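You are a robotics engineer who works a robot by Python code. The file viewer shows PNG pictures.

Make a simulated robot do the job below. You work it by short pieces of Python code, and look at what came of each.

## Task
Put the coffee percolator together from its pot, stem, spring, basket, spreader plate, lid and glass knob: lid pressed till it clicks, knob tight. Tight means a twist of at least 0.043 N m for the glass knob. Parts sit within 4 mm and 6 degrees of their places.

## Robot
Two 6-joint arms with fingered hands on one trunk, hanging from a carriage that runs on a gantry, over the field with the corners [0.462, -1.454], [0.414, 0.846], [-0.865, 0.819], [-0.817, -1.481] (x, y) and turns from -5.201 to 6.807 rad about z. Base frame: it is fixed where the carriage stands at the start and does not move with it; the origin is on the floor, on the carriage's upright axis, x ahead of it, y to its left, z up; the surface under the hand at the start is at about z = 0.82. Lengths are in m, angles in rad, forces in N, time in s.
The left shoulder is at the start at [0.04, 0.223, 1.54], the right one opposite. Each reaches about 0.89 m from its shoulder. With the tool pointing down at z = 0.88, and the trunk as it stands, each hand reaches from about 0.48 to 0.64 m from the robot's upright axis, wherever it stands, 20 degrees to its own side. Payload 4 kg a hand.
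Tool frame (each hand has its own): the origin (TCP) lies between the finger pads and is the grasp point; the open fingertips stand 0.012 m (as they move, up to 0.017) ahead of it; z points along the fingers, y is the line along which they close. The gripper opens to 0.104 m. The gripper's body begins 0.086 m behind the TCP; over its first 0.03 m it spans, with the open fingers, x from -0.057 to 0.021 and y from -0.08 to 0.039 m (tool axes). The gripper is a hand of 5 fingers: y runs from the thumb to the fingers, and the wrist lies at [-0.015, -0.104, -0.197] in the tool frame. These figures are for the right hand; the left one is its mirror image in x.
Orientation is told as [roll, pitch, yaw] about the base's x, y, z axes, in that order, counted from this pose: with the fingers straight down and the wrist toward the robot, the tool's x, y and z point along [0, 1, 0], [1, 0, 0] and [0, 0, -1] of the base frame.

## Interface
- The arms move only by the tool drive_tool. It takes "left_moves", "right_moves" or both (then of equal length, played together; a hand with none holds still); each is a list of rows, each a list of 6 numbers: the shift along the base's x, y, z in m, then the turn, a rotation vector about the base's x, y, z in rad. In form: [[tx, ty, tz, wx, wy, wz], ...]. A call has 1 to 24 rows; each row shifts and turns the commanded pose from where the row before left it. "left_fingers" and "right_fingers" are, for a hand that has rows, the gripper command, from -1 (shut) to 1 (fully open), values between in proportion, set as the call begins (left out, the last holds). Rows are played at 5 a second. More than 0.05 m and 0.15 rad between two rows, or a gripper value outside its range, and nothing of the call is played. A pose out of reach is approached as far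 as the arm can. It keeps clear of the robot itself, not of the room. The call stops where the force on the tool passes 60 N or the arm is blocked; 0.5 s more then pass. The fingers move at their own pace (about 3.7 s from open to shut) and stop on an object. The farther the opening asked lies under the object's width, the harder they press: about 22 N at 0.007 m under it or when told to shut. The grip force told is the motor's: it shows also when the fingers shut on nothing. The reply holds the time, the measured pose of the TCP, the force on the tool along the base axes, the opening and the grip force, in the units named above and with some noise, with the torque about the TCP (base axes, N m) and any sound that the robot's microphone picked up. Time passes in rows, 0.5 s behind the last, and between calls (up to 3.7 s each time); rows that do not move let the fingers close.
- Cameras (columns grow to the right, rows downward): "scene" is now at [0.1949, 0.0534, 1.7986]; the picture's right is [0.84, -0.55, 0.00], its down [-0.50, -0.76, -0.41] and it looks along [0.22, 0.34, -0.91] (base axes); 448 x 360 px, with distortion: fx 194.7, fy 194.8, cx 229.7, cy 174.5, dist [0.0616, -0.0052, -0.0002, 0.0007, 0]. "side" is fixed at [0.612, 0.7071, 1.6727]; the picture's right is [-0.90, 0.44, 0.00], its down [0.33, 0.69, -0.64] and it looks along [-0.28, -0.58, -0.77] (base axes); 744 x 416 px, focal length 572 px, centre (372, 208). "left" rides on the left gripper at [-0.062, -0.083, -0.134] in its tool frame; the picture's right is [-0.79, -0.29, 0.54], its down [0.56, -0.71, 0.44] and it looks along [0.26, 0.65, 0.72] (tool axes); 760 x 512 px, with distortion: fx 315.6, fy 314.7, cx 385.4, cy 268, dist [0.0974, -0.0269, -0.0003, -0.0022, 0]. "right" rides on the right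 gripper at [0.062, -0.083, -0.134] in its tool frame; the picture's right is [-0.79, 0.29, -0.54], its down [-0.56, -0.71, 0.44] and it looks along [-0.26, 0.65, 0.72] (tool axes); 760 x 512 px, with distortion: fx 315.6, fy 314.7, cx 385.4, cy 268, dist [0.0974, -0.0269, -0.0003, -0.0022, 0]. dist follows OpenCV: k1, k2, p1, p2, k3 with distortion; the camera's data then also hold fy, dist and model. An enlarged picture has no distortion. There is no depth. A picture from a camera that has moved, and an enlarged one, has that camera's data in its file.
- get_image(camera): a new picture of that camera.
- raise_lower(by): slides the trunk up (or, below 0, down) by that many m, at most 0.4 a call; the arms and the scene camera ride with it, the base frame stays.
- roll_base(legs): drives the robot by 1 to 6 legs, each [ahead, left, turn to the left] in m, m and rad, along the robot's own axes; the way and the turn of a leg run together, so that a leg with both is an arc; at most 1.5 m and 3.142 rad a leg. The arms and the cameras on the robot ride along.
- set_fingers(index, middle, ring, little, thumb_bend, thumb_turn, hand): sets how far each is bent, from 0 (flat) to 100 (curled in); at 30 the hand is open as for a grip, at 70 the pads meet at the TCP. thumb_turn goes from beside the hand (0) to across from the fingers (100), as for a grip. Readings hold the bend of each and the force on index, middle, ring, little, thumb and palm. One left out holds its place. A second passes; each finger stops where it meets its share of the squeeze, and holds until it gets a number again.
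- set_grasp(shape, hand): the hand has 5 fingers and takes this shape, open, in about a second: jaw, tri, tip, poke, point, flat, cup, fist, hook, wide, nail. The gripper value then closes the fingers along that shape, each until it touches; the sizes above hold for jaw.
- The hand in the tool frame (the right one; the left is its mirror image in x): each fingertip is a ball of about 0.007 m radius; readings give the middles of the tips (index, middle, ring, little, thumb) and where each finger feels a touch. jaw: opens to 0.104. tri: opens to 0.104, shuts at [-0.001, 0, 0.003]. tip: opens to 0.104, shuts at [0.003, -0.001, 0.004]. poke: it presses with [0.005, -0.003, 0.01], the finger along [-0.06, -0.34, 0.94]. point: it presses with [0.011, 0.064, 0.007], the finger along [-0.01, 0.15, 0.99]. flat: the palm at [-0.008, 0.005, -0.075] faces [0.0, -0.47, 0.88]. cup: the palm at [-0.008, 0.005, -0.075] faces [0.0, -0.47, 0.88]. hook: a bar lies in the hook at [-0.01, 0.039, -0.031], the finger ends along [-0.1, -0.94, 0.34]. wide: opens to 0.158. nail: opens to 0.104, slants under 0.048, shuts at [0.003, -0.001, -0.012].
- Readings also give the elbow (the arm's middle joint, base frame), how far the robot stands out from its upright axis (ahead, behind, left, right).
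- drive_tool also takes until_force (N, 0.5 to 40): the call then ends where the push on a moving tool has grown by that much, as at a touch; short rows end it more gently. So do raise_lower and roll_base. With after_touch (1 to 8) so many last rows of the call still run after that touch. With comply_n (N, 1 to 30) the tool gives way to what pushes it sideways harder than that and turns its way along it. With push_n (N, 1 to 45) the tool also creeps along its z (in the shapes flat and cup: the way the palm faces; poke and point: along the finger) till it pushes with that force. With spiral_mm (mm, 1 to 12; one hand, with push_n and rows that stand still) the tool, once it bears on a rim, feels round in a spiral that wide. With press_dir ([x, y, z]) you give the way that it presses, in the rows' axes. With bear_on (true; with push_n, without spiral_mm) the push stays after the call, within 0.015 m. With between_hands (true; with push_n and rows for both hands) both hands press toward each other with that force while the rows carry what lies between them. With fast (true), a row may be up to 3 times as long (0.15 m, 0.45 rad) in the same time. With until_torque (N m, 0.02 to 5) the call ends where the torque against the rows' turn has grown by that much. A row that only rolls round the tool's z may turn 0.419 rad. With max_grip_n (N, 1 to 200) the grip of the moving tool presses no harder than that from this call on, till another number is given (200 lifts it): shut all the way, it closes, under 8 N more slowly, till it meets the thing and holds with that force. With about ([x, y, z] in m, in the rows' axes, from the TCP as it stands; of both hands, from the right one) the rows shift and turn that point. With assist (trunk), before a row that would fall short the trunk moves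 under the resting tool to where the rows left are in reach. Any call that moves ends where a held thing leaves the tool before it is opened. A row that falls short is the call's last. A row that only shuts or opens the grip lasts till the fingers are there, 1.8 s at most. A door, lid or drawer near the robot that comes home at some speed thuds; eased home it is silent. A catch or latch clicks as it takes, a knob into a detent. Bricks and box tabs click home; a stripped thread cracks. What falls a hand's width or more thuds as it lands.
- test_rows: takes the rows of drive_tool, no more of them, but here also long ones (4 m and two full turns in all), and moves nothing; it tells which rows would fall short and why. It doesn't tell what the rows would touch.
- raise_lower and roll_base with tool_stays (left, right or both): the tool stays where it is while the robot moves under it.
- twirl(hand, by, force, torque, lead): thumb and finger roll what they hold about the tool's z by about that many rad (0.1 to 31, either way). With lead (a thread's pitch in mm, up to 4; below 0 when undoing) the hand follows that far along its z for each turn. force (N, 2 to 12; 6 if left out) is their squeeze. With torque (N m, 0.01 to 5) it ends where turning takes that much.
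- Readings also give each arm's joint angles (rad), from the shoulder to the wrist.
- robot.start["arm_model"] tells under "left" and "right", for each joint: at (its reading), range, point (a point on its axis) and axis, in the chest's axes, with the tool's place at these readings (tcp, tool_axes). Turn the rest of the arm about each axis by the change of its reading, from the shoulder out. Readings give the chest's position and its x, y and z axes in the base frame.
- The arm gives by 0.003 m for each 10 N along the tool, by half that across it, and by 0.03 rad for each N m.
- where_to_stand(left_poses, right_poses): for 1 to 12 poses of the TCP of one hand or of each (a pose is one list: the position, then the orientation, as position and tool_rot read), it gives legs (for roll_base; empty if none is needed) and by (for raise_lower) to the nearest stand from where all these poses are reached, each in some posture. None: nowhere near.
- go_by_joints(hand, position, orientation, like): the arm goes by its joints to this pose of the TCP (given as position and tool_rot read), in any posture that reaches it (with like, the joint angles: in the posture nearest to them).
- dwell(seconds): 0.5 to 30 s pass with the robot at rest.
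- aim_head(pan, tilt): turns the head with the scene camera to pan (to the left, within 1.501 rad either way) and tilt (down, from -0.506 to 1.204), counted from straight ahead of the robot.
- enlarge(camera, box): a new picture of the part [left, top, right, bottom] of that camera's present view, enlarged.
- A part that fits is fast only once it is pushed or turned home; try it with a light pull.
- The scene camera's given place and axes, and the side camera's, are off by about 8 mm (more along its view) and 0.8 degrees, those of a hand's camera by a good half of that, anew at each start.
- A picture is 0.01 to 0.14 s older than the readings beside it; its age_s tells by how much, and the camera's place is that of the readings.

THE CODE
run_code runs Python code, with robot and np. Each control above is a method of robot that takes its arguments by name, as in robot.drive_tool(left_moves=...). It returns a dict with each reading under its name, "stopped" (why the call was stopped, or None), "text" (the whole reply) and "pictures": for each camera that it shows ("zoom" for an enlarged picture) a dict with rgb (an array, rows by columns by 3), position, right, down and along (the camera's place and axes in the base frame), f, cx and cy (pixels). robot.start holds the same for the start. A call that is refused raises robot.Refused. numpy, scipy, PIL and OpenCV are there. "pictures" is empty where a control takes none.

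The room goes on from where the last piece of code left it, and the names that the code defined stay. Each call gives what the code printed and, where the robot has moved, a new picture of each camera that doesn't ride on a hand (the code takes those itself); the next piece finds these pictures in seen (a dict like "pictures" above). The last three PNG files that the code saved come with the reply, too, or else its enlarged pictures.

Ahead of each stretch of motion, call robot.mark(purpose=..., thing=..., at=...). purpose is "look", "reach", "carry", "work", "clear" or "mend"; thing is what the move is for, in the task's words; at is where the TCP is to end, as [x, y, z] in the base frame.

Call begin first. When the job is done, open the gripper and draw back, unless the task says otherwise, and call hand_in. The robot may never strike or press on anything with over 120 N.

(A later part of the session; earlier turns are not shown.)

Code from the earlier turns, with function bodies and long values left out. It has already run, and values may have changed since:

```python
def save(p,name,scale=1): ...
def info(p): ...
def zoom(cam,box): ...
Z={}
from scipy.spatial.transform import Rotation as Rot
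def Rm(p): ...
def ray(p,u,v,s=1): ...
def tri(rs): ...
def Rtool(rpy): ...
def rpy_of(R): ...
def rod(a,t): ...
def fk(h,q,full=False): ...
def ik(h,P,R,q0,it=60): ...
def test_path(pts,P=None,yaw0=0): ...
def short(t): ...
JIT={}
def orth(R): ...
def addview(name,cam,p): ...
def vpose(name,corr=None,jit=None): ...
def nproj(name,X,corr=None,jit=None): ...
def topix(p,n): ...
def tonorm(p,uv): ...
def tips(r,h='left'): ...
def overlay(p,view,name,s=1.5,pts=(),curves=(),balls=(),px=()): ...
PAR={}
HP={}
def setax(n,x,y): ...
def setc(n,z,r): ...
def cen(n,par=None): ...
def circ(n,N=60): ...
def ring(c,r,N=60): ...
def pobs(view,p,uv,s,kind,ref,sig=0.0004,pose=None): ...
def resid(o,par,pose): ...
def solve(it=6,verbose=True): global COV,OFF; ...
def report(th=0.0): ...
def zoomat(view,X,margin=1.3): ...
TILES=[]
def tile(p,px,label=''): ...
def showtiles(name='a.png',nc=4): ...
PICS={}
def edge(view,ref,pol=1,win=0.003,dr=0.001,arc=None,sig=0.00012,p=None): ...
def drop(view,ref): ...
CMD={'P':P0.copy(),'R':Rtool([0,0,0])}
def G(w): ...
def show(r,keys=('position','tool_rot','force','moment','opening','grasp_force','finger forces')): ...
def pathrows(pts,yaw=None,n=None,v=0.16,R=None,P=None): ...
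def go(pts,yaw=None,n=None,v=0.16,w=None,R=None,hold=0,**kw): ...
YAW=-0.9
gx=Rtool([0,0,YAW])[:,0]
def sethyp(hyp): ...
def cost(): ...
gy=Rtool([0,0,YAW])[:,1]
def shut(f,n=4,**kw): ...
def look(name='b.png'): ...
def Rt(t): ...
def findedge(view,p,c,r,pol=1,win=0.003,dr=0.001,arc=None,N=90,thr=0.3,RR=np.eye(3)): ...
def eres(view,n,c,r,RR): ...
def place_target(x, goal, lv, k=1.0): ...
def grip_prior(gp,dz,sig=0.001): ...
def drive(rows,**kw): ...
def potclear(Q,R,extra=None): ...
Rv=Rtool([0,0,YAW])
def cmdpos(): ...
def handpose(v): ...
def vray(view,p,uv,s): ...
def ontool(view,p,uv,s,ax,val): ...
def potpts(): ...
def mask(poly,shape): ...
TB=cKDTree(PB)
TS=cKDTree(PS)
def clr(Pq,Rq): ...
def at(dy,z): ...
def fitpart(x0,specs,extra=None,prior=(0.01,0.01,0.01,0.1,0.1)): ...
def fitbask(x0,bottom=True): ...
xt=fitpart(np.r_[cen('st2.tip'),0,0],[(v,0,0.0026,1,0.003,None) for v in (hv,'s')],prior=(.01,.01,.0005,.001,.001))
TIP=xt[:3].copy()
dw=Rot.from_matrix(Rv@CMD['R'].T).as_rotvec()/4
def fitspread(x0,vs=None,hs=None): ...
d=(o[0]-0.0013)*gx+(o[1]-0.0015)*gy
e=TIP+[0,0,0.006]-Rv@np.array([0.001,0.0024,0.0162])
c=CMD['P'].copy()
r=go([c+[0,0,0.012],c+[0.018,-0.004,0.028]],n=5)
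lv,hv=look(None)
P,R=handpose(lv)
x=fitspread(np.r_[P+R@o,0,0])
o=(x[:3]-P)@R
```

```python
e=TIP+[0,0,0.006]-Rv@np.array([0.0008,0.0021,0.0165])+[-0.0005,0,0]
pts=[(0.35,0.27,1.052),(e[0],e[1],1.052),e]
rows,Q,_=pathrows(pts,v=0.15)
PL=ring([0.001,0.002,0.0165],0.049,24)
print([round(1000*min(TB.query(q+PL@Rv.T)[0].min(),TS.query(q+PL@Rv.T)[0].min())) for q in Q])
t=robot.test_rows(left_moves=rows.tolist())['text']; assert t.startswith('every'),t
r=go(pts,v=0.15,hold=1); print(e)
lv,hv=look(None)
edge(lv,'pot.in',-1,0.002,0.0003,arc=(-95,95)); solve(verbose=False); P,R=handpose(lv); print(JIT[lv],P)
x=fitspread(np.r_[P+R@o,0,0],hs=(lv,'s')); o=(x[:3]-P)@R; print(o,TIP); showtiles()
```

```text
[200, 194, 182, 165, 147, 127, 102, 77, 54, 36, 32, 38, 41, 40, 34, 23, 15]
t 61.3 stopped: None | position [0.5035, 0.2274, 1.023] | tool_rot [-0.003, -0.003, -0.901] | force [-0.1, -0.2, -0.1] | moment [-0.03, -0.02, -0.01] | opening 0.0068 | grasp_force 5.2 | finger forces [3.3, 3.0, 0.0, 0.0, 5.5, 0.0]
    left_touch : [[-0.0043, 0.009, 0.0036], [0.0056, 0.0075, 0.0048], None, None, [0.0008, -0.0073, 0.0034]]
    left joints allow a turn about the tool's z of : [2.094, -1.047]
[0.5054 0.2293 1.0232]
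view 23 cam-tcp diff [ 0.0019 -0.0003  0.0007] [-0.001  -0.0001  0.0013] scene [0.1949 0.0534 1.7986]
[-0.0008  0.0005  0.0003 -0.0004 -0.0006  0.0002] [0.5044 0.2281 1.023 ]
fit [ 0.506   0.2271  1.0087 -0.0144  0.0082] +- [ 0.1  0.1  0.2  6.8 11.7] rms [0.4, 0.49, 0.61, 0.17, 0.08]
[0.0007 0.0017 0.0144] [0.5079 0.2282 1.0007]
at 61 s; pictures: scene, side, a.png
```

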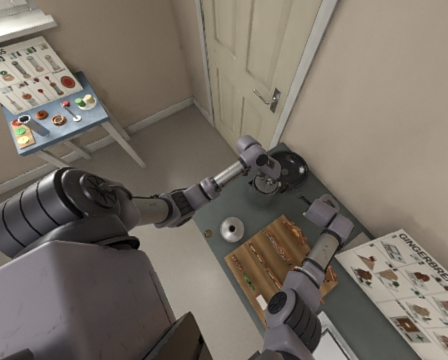

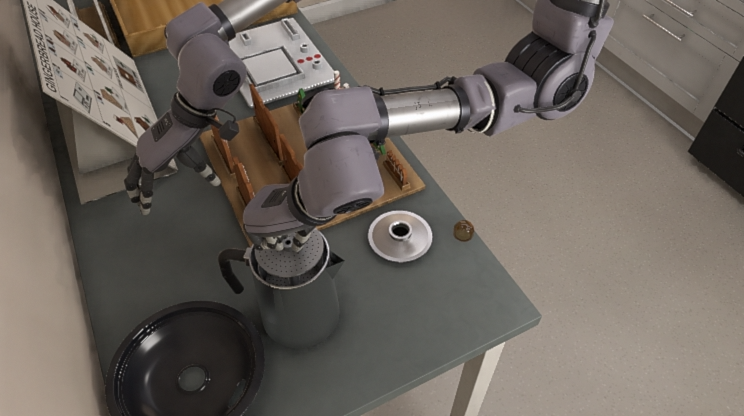

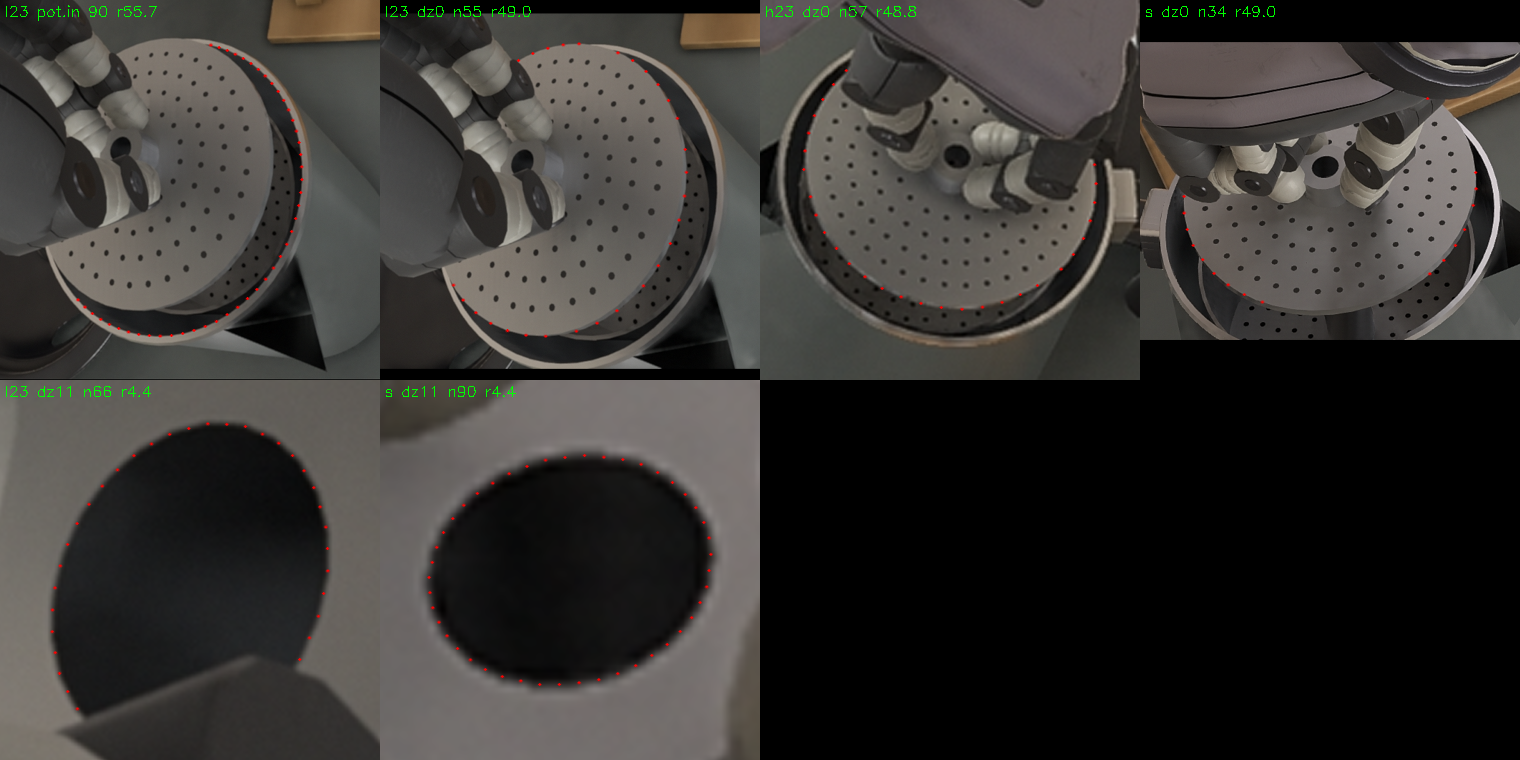

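```python
r=drive([[0.0016,0.0010,-0.001],[0,0,-0.0025]])
lv,hv=look(None)
edge(lv,'pot.in',-1,0.002,0.0003,arc=(-95,95)); solve(verbose=False); P,R=handpose(lv); print(JIT[lv],P)
x=fitspread(np.r_[P+R@o,0,0],hs=(lv,'s')); o=(x[:3]-P)@R; print(o,TIP); TILES.clear()
d=TIP[:2]-x[:2]
if np.linalg.norm(d)<0.0012:
    r=drive([[d[0]*0.7,d[1]*0.7,-0.001],[0,0,-0.002],[0,0,-0.003]]+[[0,0,-0.0045]]*5+[[0,0,-0.0015]]*6,until_force=3)
    lv,hv=look(None)
    edge(lv,'pot.in',-1,0.002,0.0003,arc=(95,265)); solve(verbose=False); P,R=handpose(lv); print(JIT[lv],P)
    x=fitpart(np.r_[P+R@o,0,0],[(v,0,0.049,1,0.003,(70,290)) for v in (lv,hv)]); print((x[:3]-P)@R); showtiles()
```

```text
t 62.0 stopped: None | position [0.5067, 0.2287, 1.0201] | tool_rot [-0.003, -0.001, -0.901] | force [-0.1, -0.5, -1.0] | moment [0.03, 0.03, -0.02] | opening 0.0068 | grasp_force 4.7 | finger forces [3.3, 2.9, 0.0, 0.0, 5.4, 0.0]
    left_touch : [[-0.0036, 0.0093, 0.0036], [0.0068, 0.0075, 0.0052], None, None, [0.0011, -0.0069, 0.0041]]
    left joints allow a turn about the tool's z of : [2.094, -1.222]
view 24 cam-tcp diff [ 0.0012  0.0024 -0.0004] [-0.0016 -0.0036  0.0041] scene [0.1949 0.0534 1.7986]
[ 0.0001  0.0008 -0.     -0.0005  0.      0.    ] [0.5066 0.2295 1.0197]
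fit [ 0.5081  0.2285  1.0052 -0.0197  0.0211] +- [0.1 0.1 0.2 7.  9.7] rms [0.47, 0.47, 0.15, 0.19, 0.07]
[0.0007 0.0017 0.0145] [0.5079 0.2282 1.0007]
t 65.1 stopped: stopped in row 13 (left hand): the force on the tool changed by as much as was asked; the commanded pose now lies on the row's line, as far along as the tool got | position [0.5067, 0.2291, 0.9879] | tool_rot [-0.003, -0.001, -0.901] | force [0.1, -0.3, -0.3] | moment [0.0, 0.04, 0.02] | opening 0.007 | grasp_force 6.3 | finger forces [4.2, 3.7, 0.0, 0.1, 7.0, 0.0]
    left_touch : [[-0.004, 0.0089, 0.0041], [0.0066, 0.0084, 0.0041], None, None, [0.0012, -0.0068, 0.0037]]
    left joints allow a turn about the tool's z of : [1.396, -1.222]
    stopped in row 13 (left hand) : the force on the tool changed by as much as was asked; the commanded pose now lies on the row's line, as far along as the tool got
view 25 cam-tcp diff [0.0009 0.0015 0.0003] [-0.0018 -0.0032  0.0025] scene [0.1949 0.0534 1.7985]
[-0.      0.0004  0.0001 -0.0003 -0.      0.    ] [0.5068 0.2295 0.9877]
fit [0.5085 0.2286 0.9739 0.0001 0.0028] +- [ 0.4  0.2  0.4 12.3 30.1] rms [0.04, 0.23]
[0.0009 0.0018 0.0138]
at 65 s; pictures: scene, side, a.png
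```

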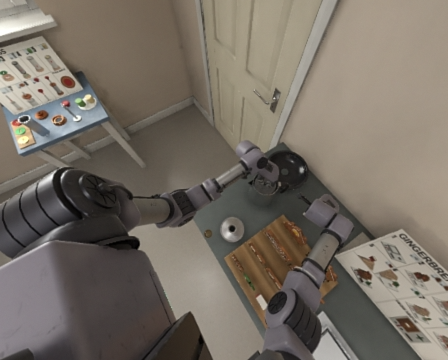

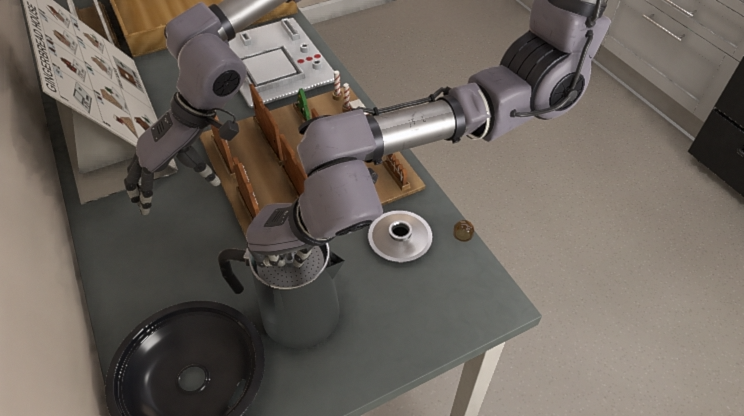

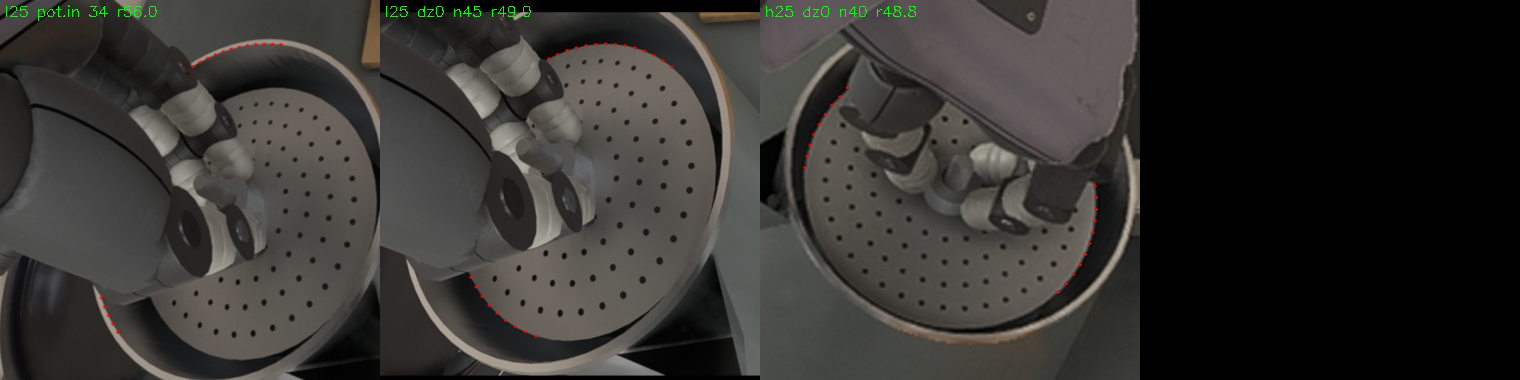

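```python
print(cen('lid.col'),PAR['lid.col'],PAR['lid.rim'])
zc=PAR['lid.col'][0]
overlay(PICS[('l10','lid.col')],'l10','d.png',1.2,curves=[ring([*PAR['lid'],zc-0.008],0.021),circ('lid.col'),ring(cen('lid.col'),0.0175),ring(cen('lid.col')-[0,0,0.0015],0.016)])
bp=np.r_[PAR['lid'],0.868]-0.0008*gx-0.0005*gy
c=CMD['P'].copy(); pts=[(c[0],c[1],1.0),(c[0],c[1],1.045),(0.37,0.19,1.045),(bp[0],bp[1],0.95),bp]
YL=-1.0
rows,Q,_=pathrows(pts,yaw=YAW,v=0.19); print(potclear(Q,Rv))
print(short(robot.test_rows(left_moves=rows.tolist()+[[0,0,-0.025,0,0,0]])['text']))
rows,Q,_=pathrows(pts,yaw=YL,v=0.19)
print(short(robot.test_rows(left_moves=rows.tolist()+[[0,0,-0.025,0,0,0]])['text']))
```

```text
[0.2842 0.1604 0.8454] [0.8454 0.021 ] [0.8278 0.0591]
[  0   0  17  34  37  37  51  50  62  81  95 102 104 104]
every row is in reach

every row is in reach
at 65 s; pictures: scene, side, d.png
```

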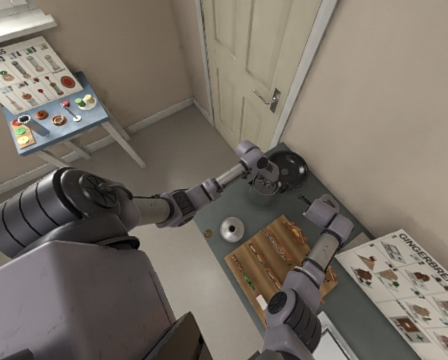

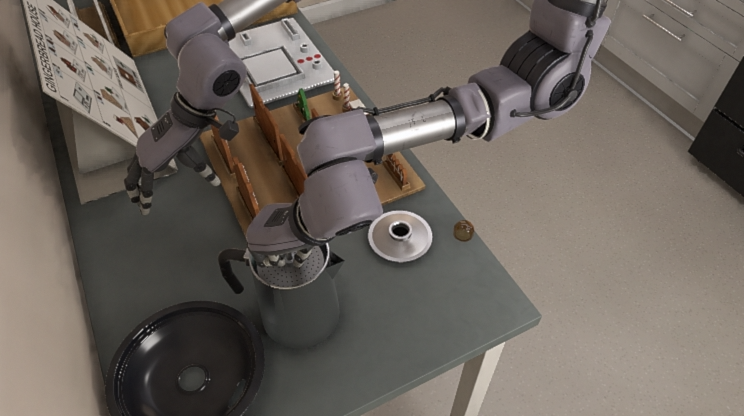

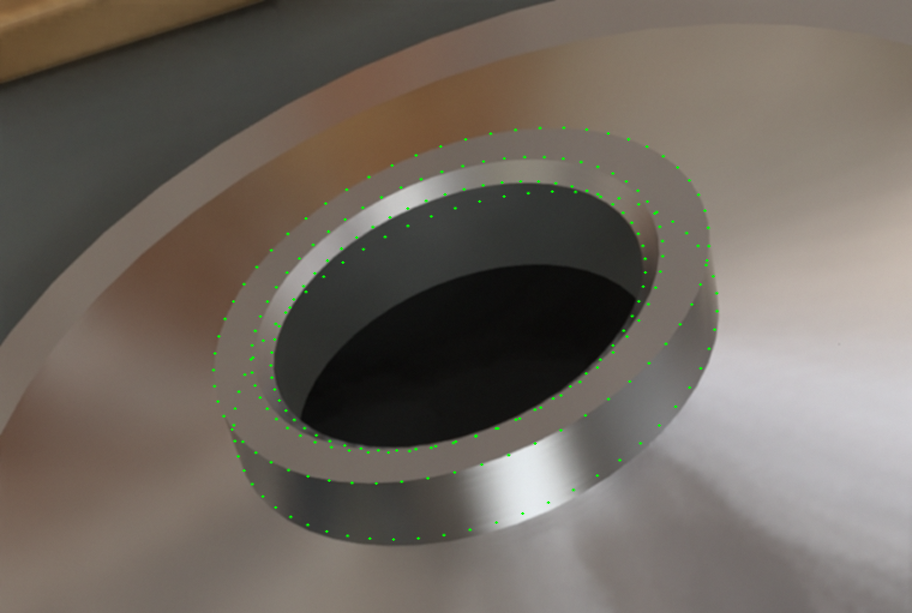

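```python
robot.mark(purpose='clear',thing='spreader plate',at=[float(c[0]),float(c[1]),1.03])
r=drive([[0,0,0]],left_fingers=G(0.024))
robot.mark(purpose='reach',thing='lid',at=[float(bp[0]),float(bp[1]),0.846])
r=go(pts,v=0.18,w=0.053,yaw=YAW)
lv,hv=look()
edge(lv,'lid.rim',1,0.003,0.001); edge(lv,'lid.col',0,0.002,0.0005); edge(hv,'pot.in',-1,0.002,0.001)
solve(verbose=False); print(JIT[lv],cost())
P,R=handpose(lv); print('collar in tool',(cen('lid.col')-P)@R,bp)
xs=fitpart(np.r_[PAR['pot'],0.974,0,0],[(v,0.0,0.049,1,0.003,(70,290)) for v in (hv,'s')]+[('s',0.0111,0.009,0,0.003,None)])
xt=fitpart(np.r_[cen('st2.tip'),0,0],[(v,0,0.0026,0,0.002,None) for v in ('s',)],prior=(.01,.01,.0005,.001,.001)); showtiles()
```

```text
t 66.6 stopped: None | position [0.5067, 0.2291, 0.9878] | tool_rot [-0.003, -0.001, -0.901] | force [0.3, 0.3, -0.4] | moment [0.02, -0.03, -0.04] | opening 0.0244 | grasp_force 0.1 | finger forces [0.1, 0.0, 0.0, 0.0, 0.0, 0.0]
    left_mean force : [0.28, -0.14, 0.23]
    right_mean force : [-0.09, -0.24, 0.15]
    left joints allow a turn about the tool's z of : [1.396, -1.222]
t 69.6 stopped: None | position [0.2862, 0.1622, 0.8659] | tool_rot [-0.003, -0.003, -0.901] | force [-1.0, 0.8, 0.4] | moment [0.0, 0.01, 0.02] | opening 0.0526 | grasp_force 0.1 | finger forces [0.0, 0.0, 0.0, 0.0, 0.0, 0.0]
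    left joints allow a turn about the tool's z of : [1.745, -0.349]
view 26 cam-tcp diff [0.0012 0.0012 0.0012] [-0.0016 -0.0017  0.0013] scene [0.1949 0.0534 1.7986]
[ 0.0006 -0.0002 -0.0004  0.0001  0.0004 -0.0001] (np.float64(133.28069122148037), np.float64(56.39476574238708))
collar in tool [-0.0018  0.0004  0.0204] [0.2832 0.1603 0.868 ]
fit [ 0.5086  0.2288  0.974  -0.0034 -0.0012] +- [0.1 0.1 0.2 5.4 6. ] rms [0.22, 0.07, 0.17]
fit [ 0.5086  0.2285  1.0007  0.     -0.    ] +- [0.2 0.4 0.5 1.  1. ] rms [0.08]
at 70 s; pictures: scene, side, b.png, a.png
```

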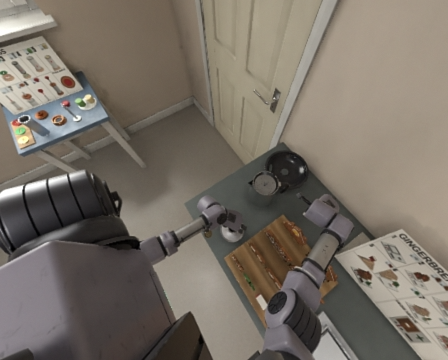

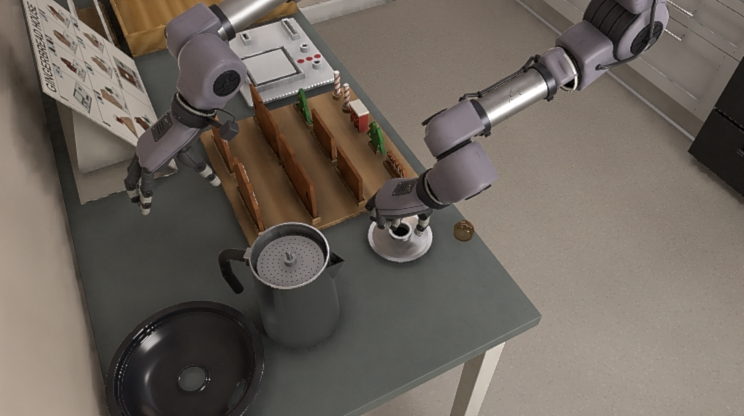

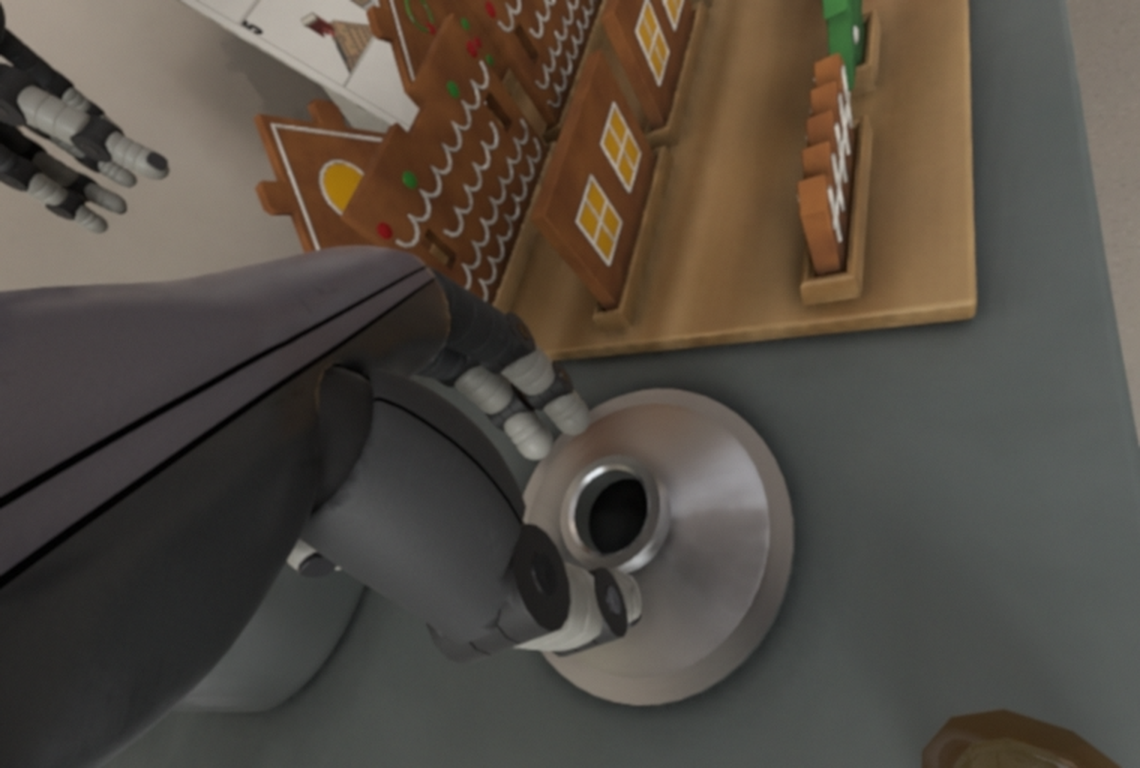

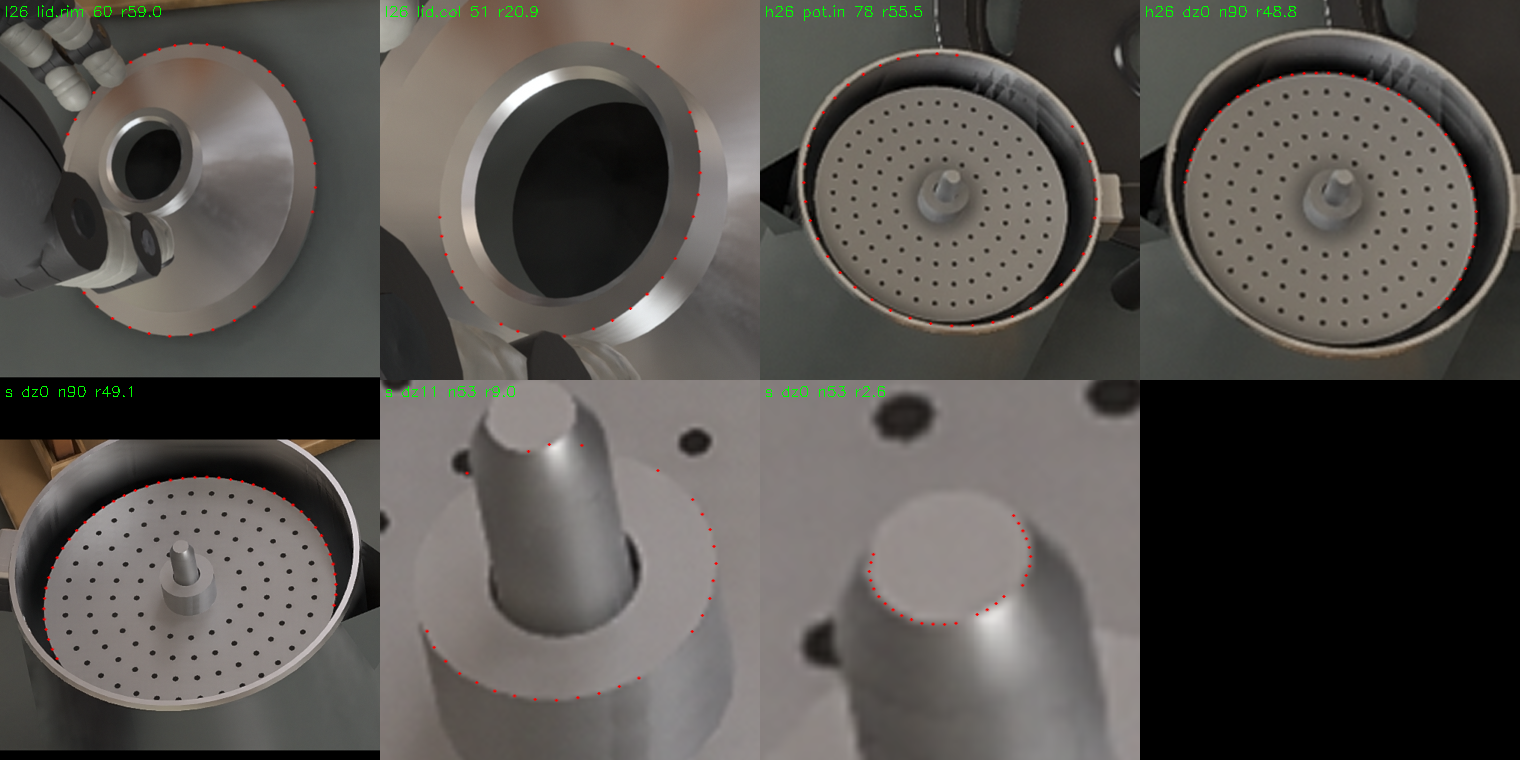

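```python
r=drive([[-0.0005,-0.0003,-0.0048]]*2+[[0,0,-0.0048]]+[[0,0,-0.004],[0,0,-0.002],[0,0,-0.0015]],until_force=2.5,left_fingers=G(0.049))
print((cen('lid.col')-r['left_position'])@Rv, r['left_fingertips'],CMD['P'])
```

```text
t 71.6 stopped: stopped in row 6 (left hand): the force on the tool changed by as much as was asked; the commanded pose now lies on the row's line, as far along as the tool got | position [0.283, 0.1598, 0.8478] | tool_rot [-0.001, -0.004, -0.9] | force [-0.5, -0.1, 2.0] | moment [-0.06, -0.07, -0.02] | opening 0.0485 | grasp_force 0.1 | finger forces [0.1, 2.1, 0.0, 0.1, 0.0, 0.0]
    left_touch : [None, [0.0057, 0.0304, 0.0113], None, None, None]
    left joints allow a turn about the tool's z of : [1.92, -0.524]
    stopped in row 6 (left hand) : the force on the tool changed by as much as was asked; the commanded pose now lies on the row's line, as far along as the tool got
[0.0014 0.0003 0.0023] [[-0.0076, 0.031, 0.0034], [0.0099, 0.0306, 0.0044], [0.026, -0.0072, -0.0556], [0.0419, -0.0097, -0.0612], [0.0003, -0.0315, 0.0033]] [0.283  0.1598 0.8478]
at 72 s; pictures: scene, side
```

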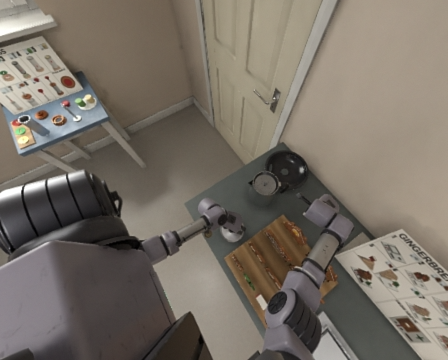

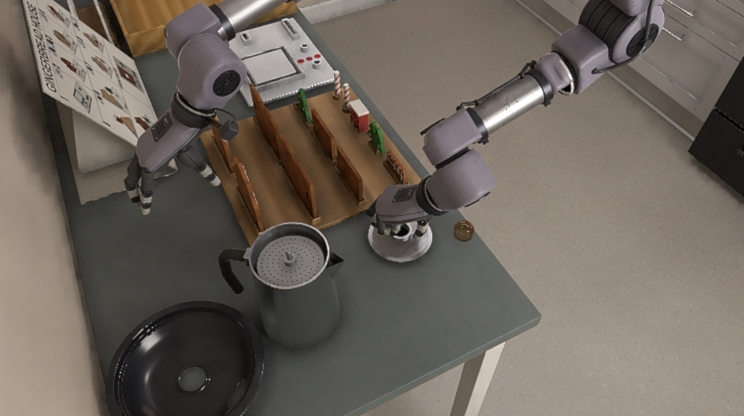

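```python
r=drive([[0,0,0]]*5,left_fingers=-1,max_grip_n=10); print(r['left_fingertips'])
lv,hv=look(None); P,R=HP[lv]
def fitlid(x0,vs=None,cs_=None):
    return fitpart(x0,[(v,0,0.059,1,0.003,None) for v in (vs or (lv,hv,'s'))]+[(v,0.0176,0.021,0,0.002,None) for v in (cs_ or (lv,))])
x=fitlid(np.r_[cen('lid.rim'),0,0]); o=(x[:3]-P)@R; print(o,o[2]-0.0176); showtiles()
save(zoomat(lv,ring(P,0.04)),'b.png',1.3); save(zoomat('s',ring(P,0.04)),'c.png',1.3)
```

```text
t 77.1 stopped: None | position [0.2852, 0.1588, 0.8494] | tool_rot [0.004, -0.016, -0.901] | force [0.9, -0.8, 7.4] | moment [-0.17, -0.2, -0.03] | opening 0.0323 | grasp_force 9.4 | finger forces [2.7, 12.6, 0.1, 0.1, 9.6, 0.1]
    left_mean force : [0.88, -2.39, 6.26]
    left_touch : [[-0.006, 0.0152, 0.0029], [0.0063, 0.0183, 0.0109], None, None, [-0.0001, -0.0256, 0.0027]]
    right_mean force : [-0.03, -0.06, 0.06]
    left joints allow a turn about the tool's z of : [1.92, -0.524]
[[-0.0065, 0.0207, 0.0038], [0.0096, 0.0206, 0.0049], [0.0263, -0.0063, -0.0648], [0.0414, -0.0084, -0.0687], [0.0002, -0.031, 0.0026]]
view 27 cam-tcp diff [0.0027 0.0008 0.0009] [-0.002   0.0022  0.0023] scene [0.195  0.0533 1.7986]
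fit [ 0.2833  0.1622  0.8282 -0.0055  0.0009] +- [0.1 0.1 0.2 4.6 5.8] rms [0.1, 0.11, 0.15, 0.14]
[ 0.0006 -0.0042  0.0211] 0.0035349266625074524
at 77 s; pictures: scene, side, a.png, b.png, c.png
```

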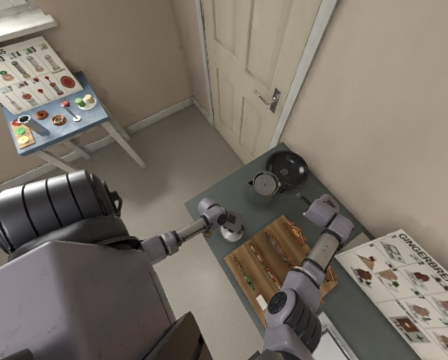

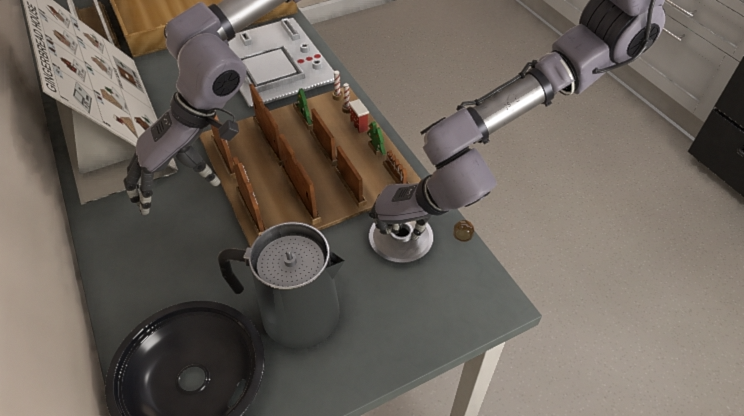

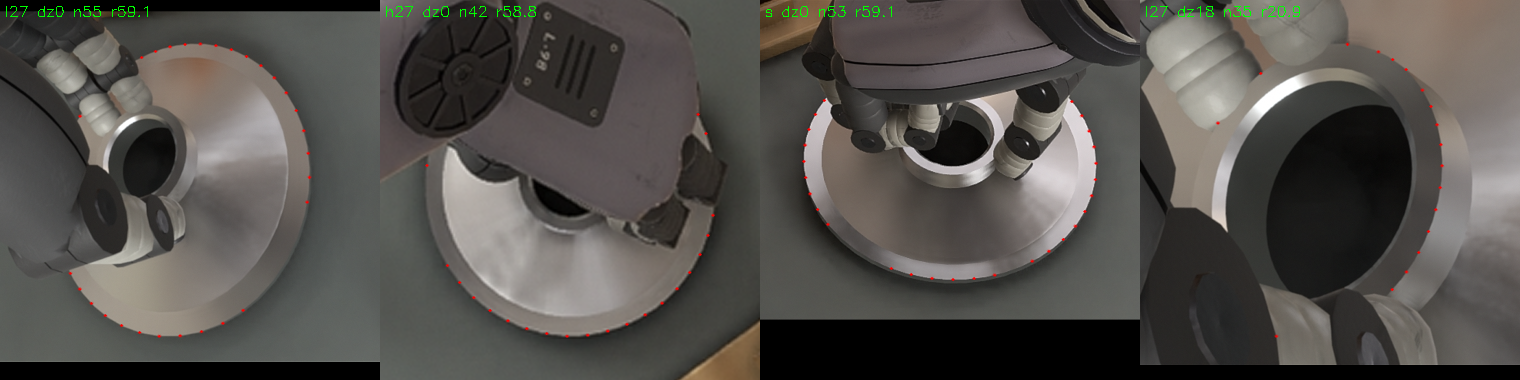

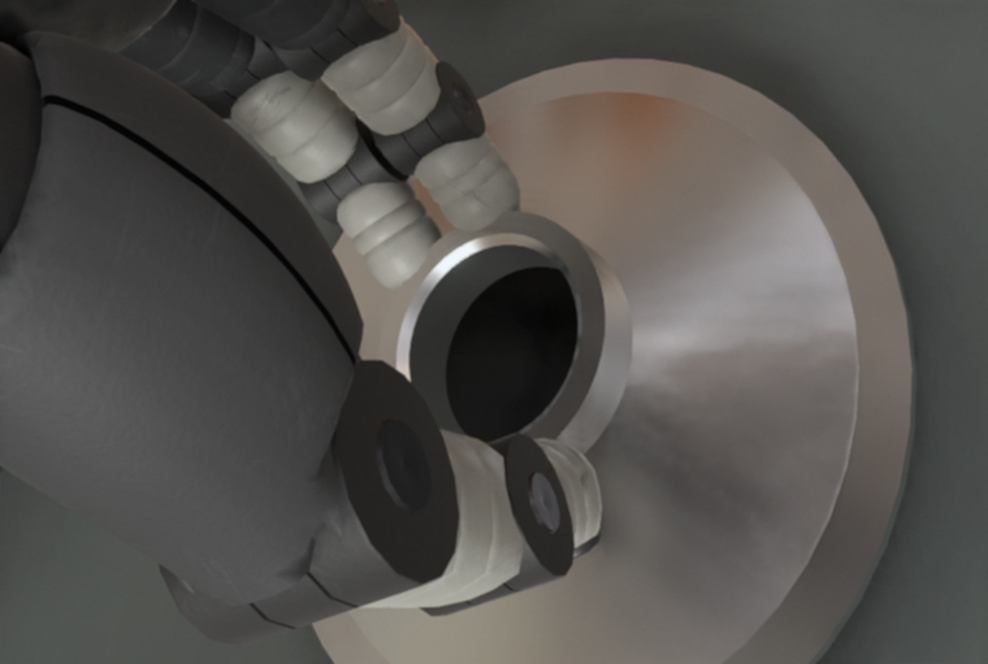

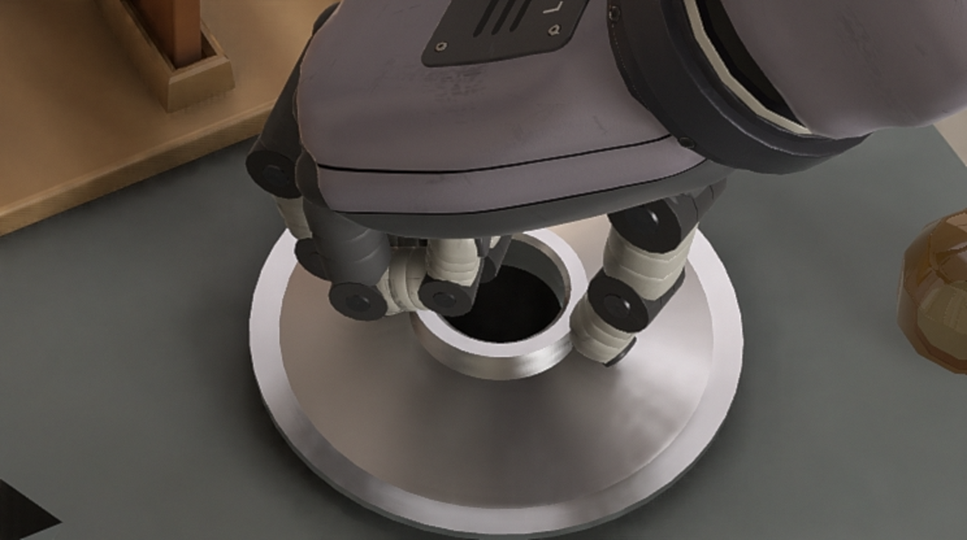

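```python
c=np.array(r['left_position'])
robot.mark(purpose='carry',thing='lid',at=[float(PAR['pot'][0]),float(PAR['pot'][1]),1.018])
r=go([c+[0,0,0.008],c+[0.006,0.004,0.02]],n=5); print(r['left_fingertips'])
lv,hv=look(None); P,R=HP[lv]
x=fitlid(np.r_[P+R@o,0,0]); o=(x[:3]-P)@R; print(o,o[2]-0.0176); showtiles()
save(zoomat(lv,ring(P,0.04)),'b.png',1.3)
```

```text
t 78.5 stopped: None | position [0.2917, 0.1636, 0.8683] | tool_rot [-0.002, -0.005, -0.9] | force [0.0, 0.5, -0.9] | moment [-0.02, -0.01, -0.04] | opening 0.0315 | grasp_force 10.6 | finger forces [2.9, 7.3, 0.1, 0.0, 9.4, 0.1]
    left_touch : [[-0.0059, 0.0159, 0.0029], [0.0076, 0.0164, 0.0073], None, None, [0.0004, -0.0242, 0.0018]]
    left joints allow a turn about the tool's z of : [1.745, -0.349]
[[-0.0074, 0.0209, 0.0041], [0.0096, 0.0206, 0.0049], [0.0266, -0.0046, -0.066], [0.0424, -0.0064, -0.0709], [0.0002, -0.031, 0.0026]]
view 28 cam-tcp diff [ 0.0016 -0.0013  0.0014] [0.0015 0.0014 0.001 ] scene [0.1949 0.0534 1.7986]
fit [0.2892 0.1662 0.8476 0.024  0.0358] +- [0.1 0.1 0.2 4.9 6. ] rms [0.31, 0.62, 0.2, 0.48]
[-0.0003 -0.0037  0.0206] 0.0030388056462845488
at 78 s; pictures: scene, side, a.png, b.png
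```

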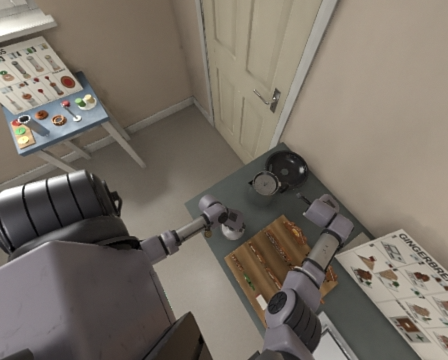

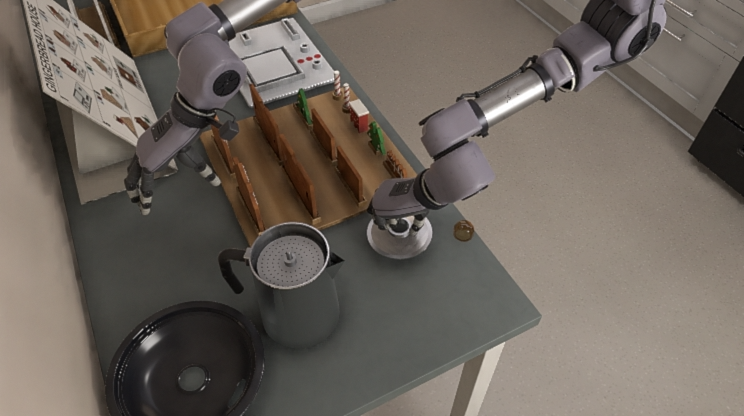

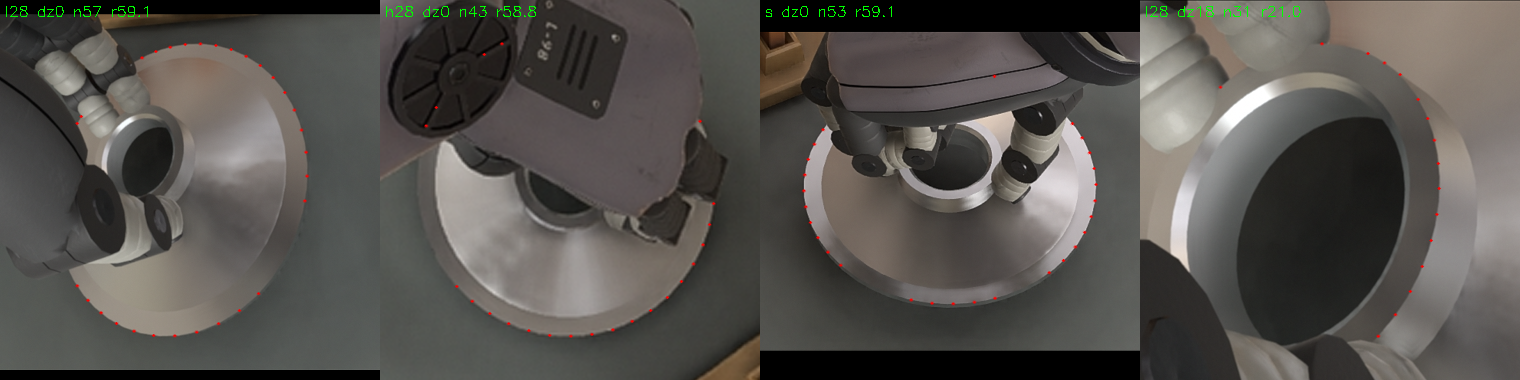

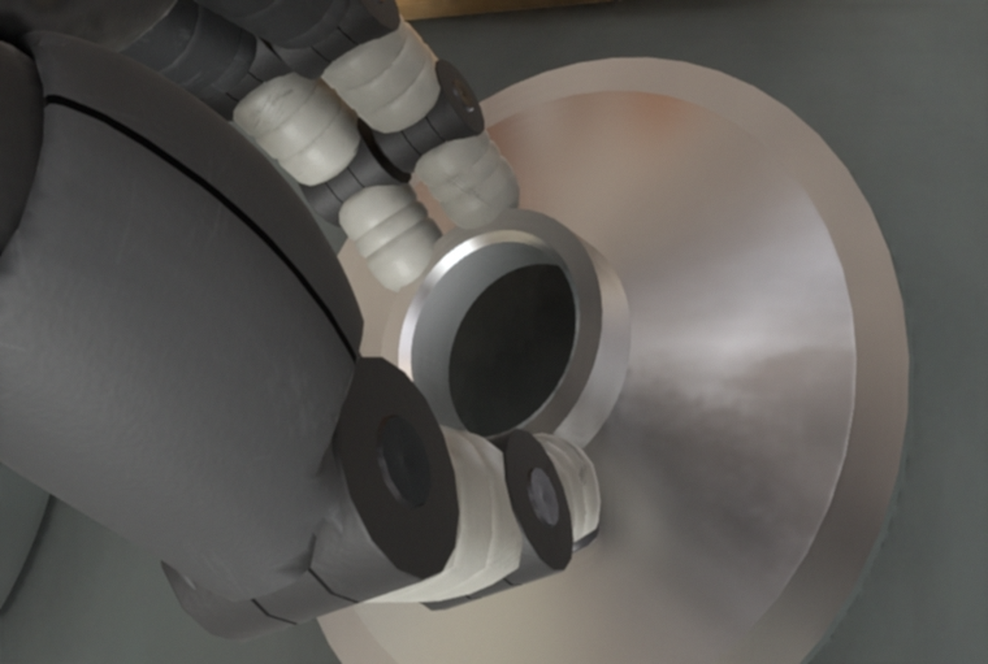

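```python
Pn,Rn=place_target(x,[*PAR['pot'],1.008],lv); print(Pn,rpy_of(Rn))
c=CMD['P'].copy(); pts=[(0.33,0.176,1.062),(Pn[0],Pn[1],1.062),Pn]
rows,Q,_=pathrows(pts,v=0.14,R=Rn)
PL=np.vstack([ring([0,-0.004,0.029],0.056,24),ring([0,-0.004,0.021],0.059,24)])
print([round(1000*min(TB.query(q+PL@Rv.T)[0].min(),TS.query(q+PL@Rv.T)[0].min())) for q in Q])
t=robot.test_rows(left_moves=rows.tolist())['text']; assert t.startswith('every'),t
r=go(pts,v=0.14,R=Rn,hold=1)
lv,hv=look(); P,R=HP[lv]
x=fitlid(np.r_[P+R@o,0,0],cs_=(lv,'s')); o=(x[:3]-P)@R; print(o,PAR['pot']); showtiles()
save(zoomat('s',circ('pot.in')),'c.png',1.3)
```

```text
[0.5095 0.2255 1.0288] [ 0.0132 -0.041  -0.9003]
[105, 104, 100, 94, 87, 78, 66, 51, 39, 35, 39, 38, 36, 28, 15, 6]
t 81.8 stopped: None | position [0.5089, 0.2256, 1.0266] | tool_rot [0.014, -0.042, -0.903] | force [0.0, 0.0, -1.2] | moment [0.01, -0.02, 0.02] | opening 0.0315 | grasp_force 9.9 | finger forces [3.0, 7.1, 0.0, 0.1, 9.4, 0.0]
    left_touch : [[-0.0063, 0.0158, 0.0022], [0.0082, 0.0164, 0.0074], None, None, [-0.0004, -0.0238, 0.0035]]
    left joints allow a turn about the tool's z of : [2.094, -1.047]
view 29 cam-tcp diff [ 0.0012 -0.0007  0.0021] [0.0017 0.0004 0.0014] scene [0.1949 0.0534 1.7986]
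fit [ 0.5071  0.2282  1.0053 -0.0093  0.0005] +- [0.1 0.1 0.2 4.5 6.3] rms [0.19, 0.55, 0.2, 0.2, 0.6]
[-0.0001 -0.0041  0.0211] [0.5077 0.2276]
at 82 s; pictures: scene, side, b.png, a.png, c.png
```

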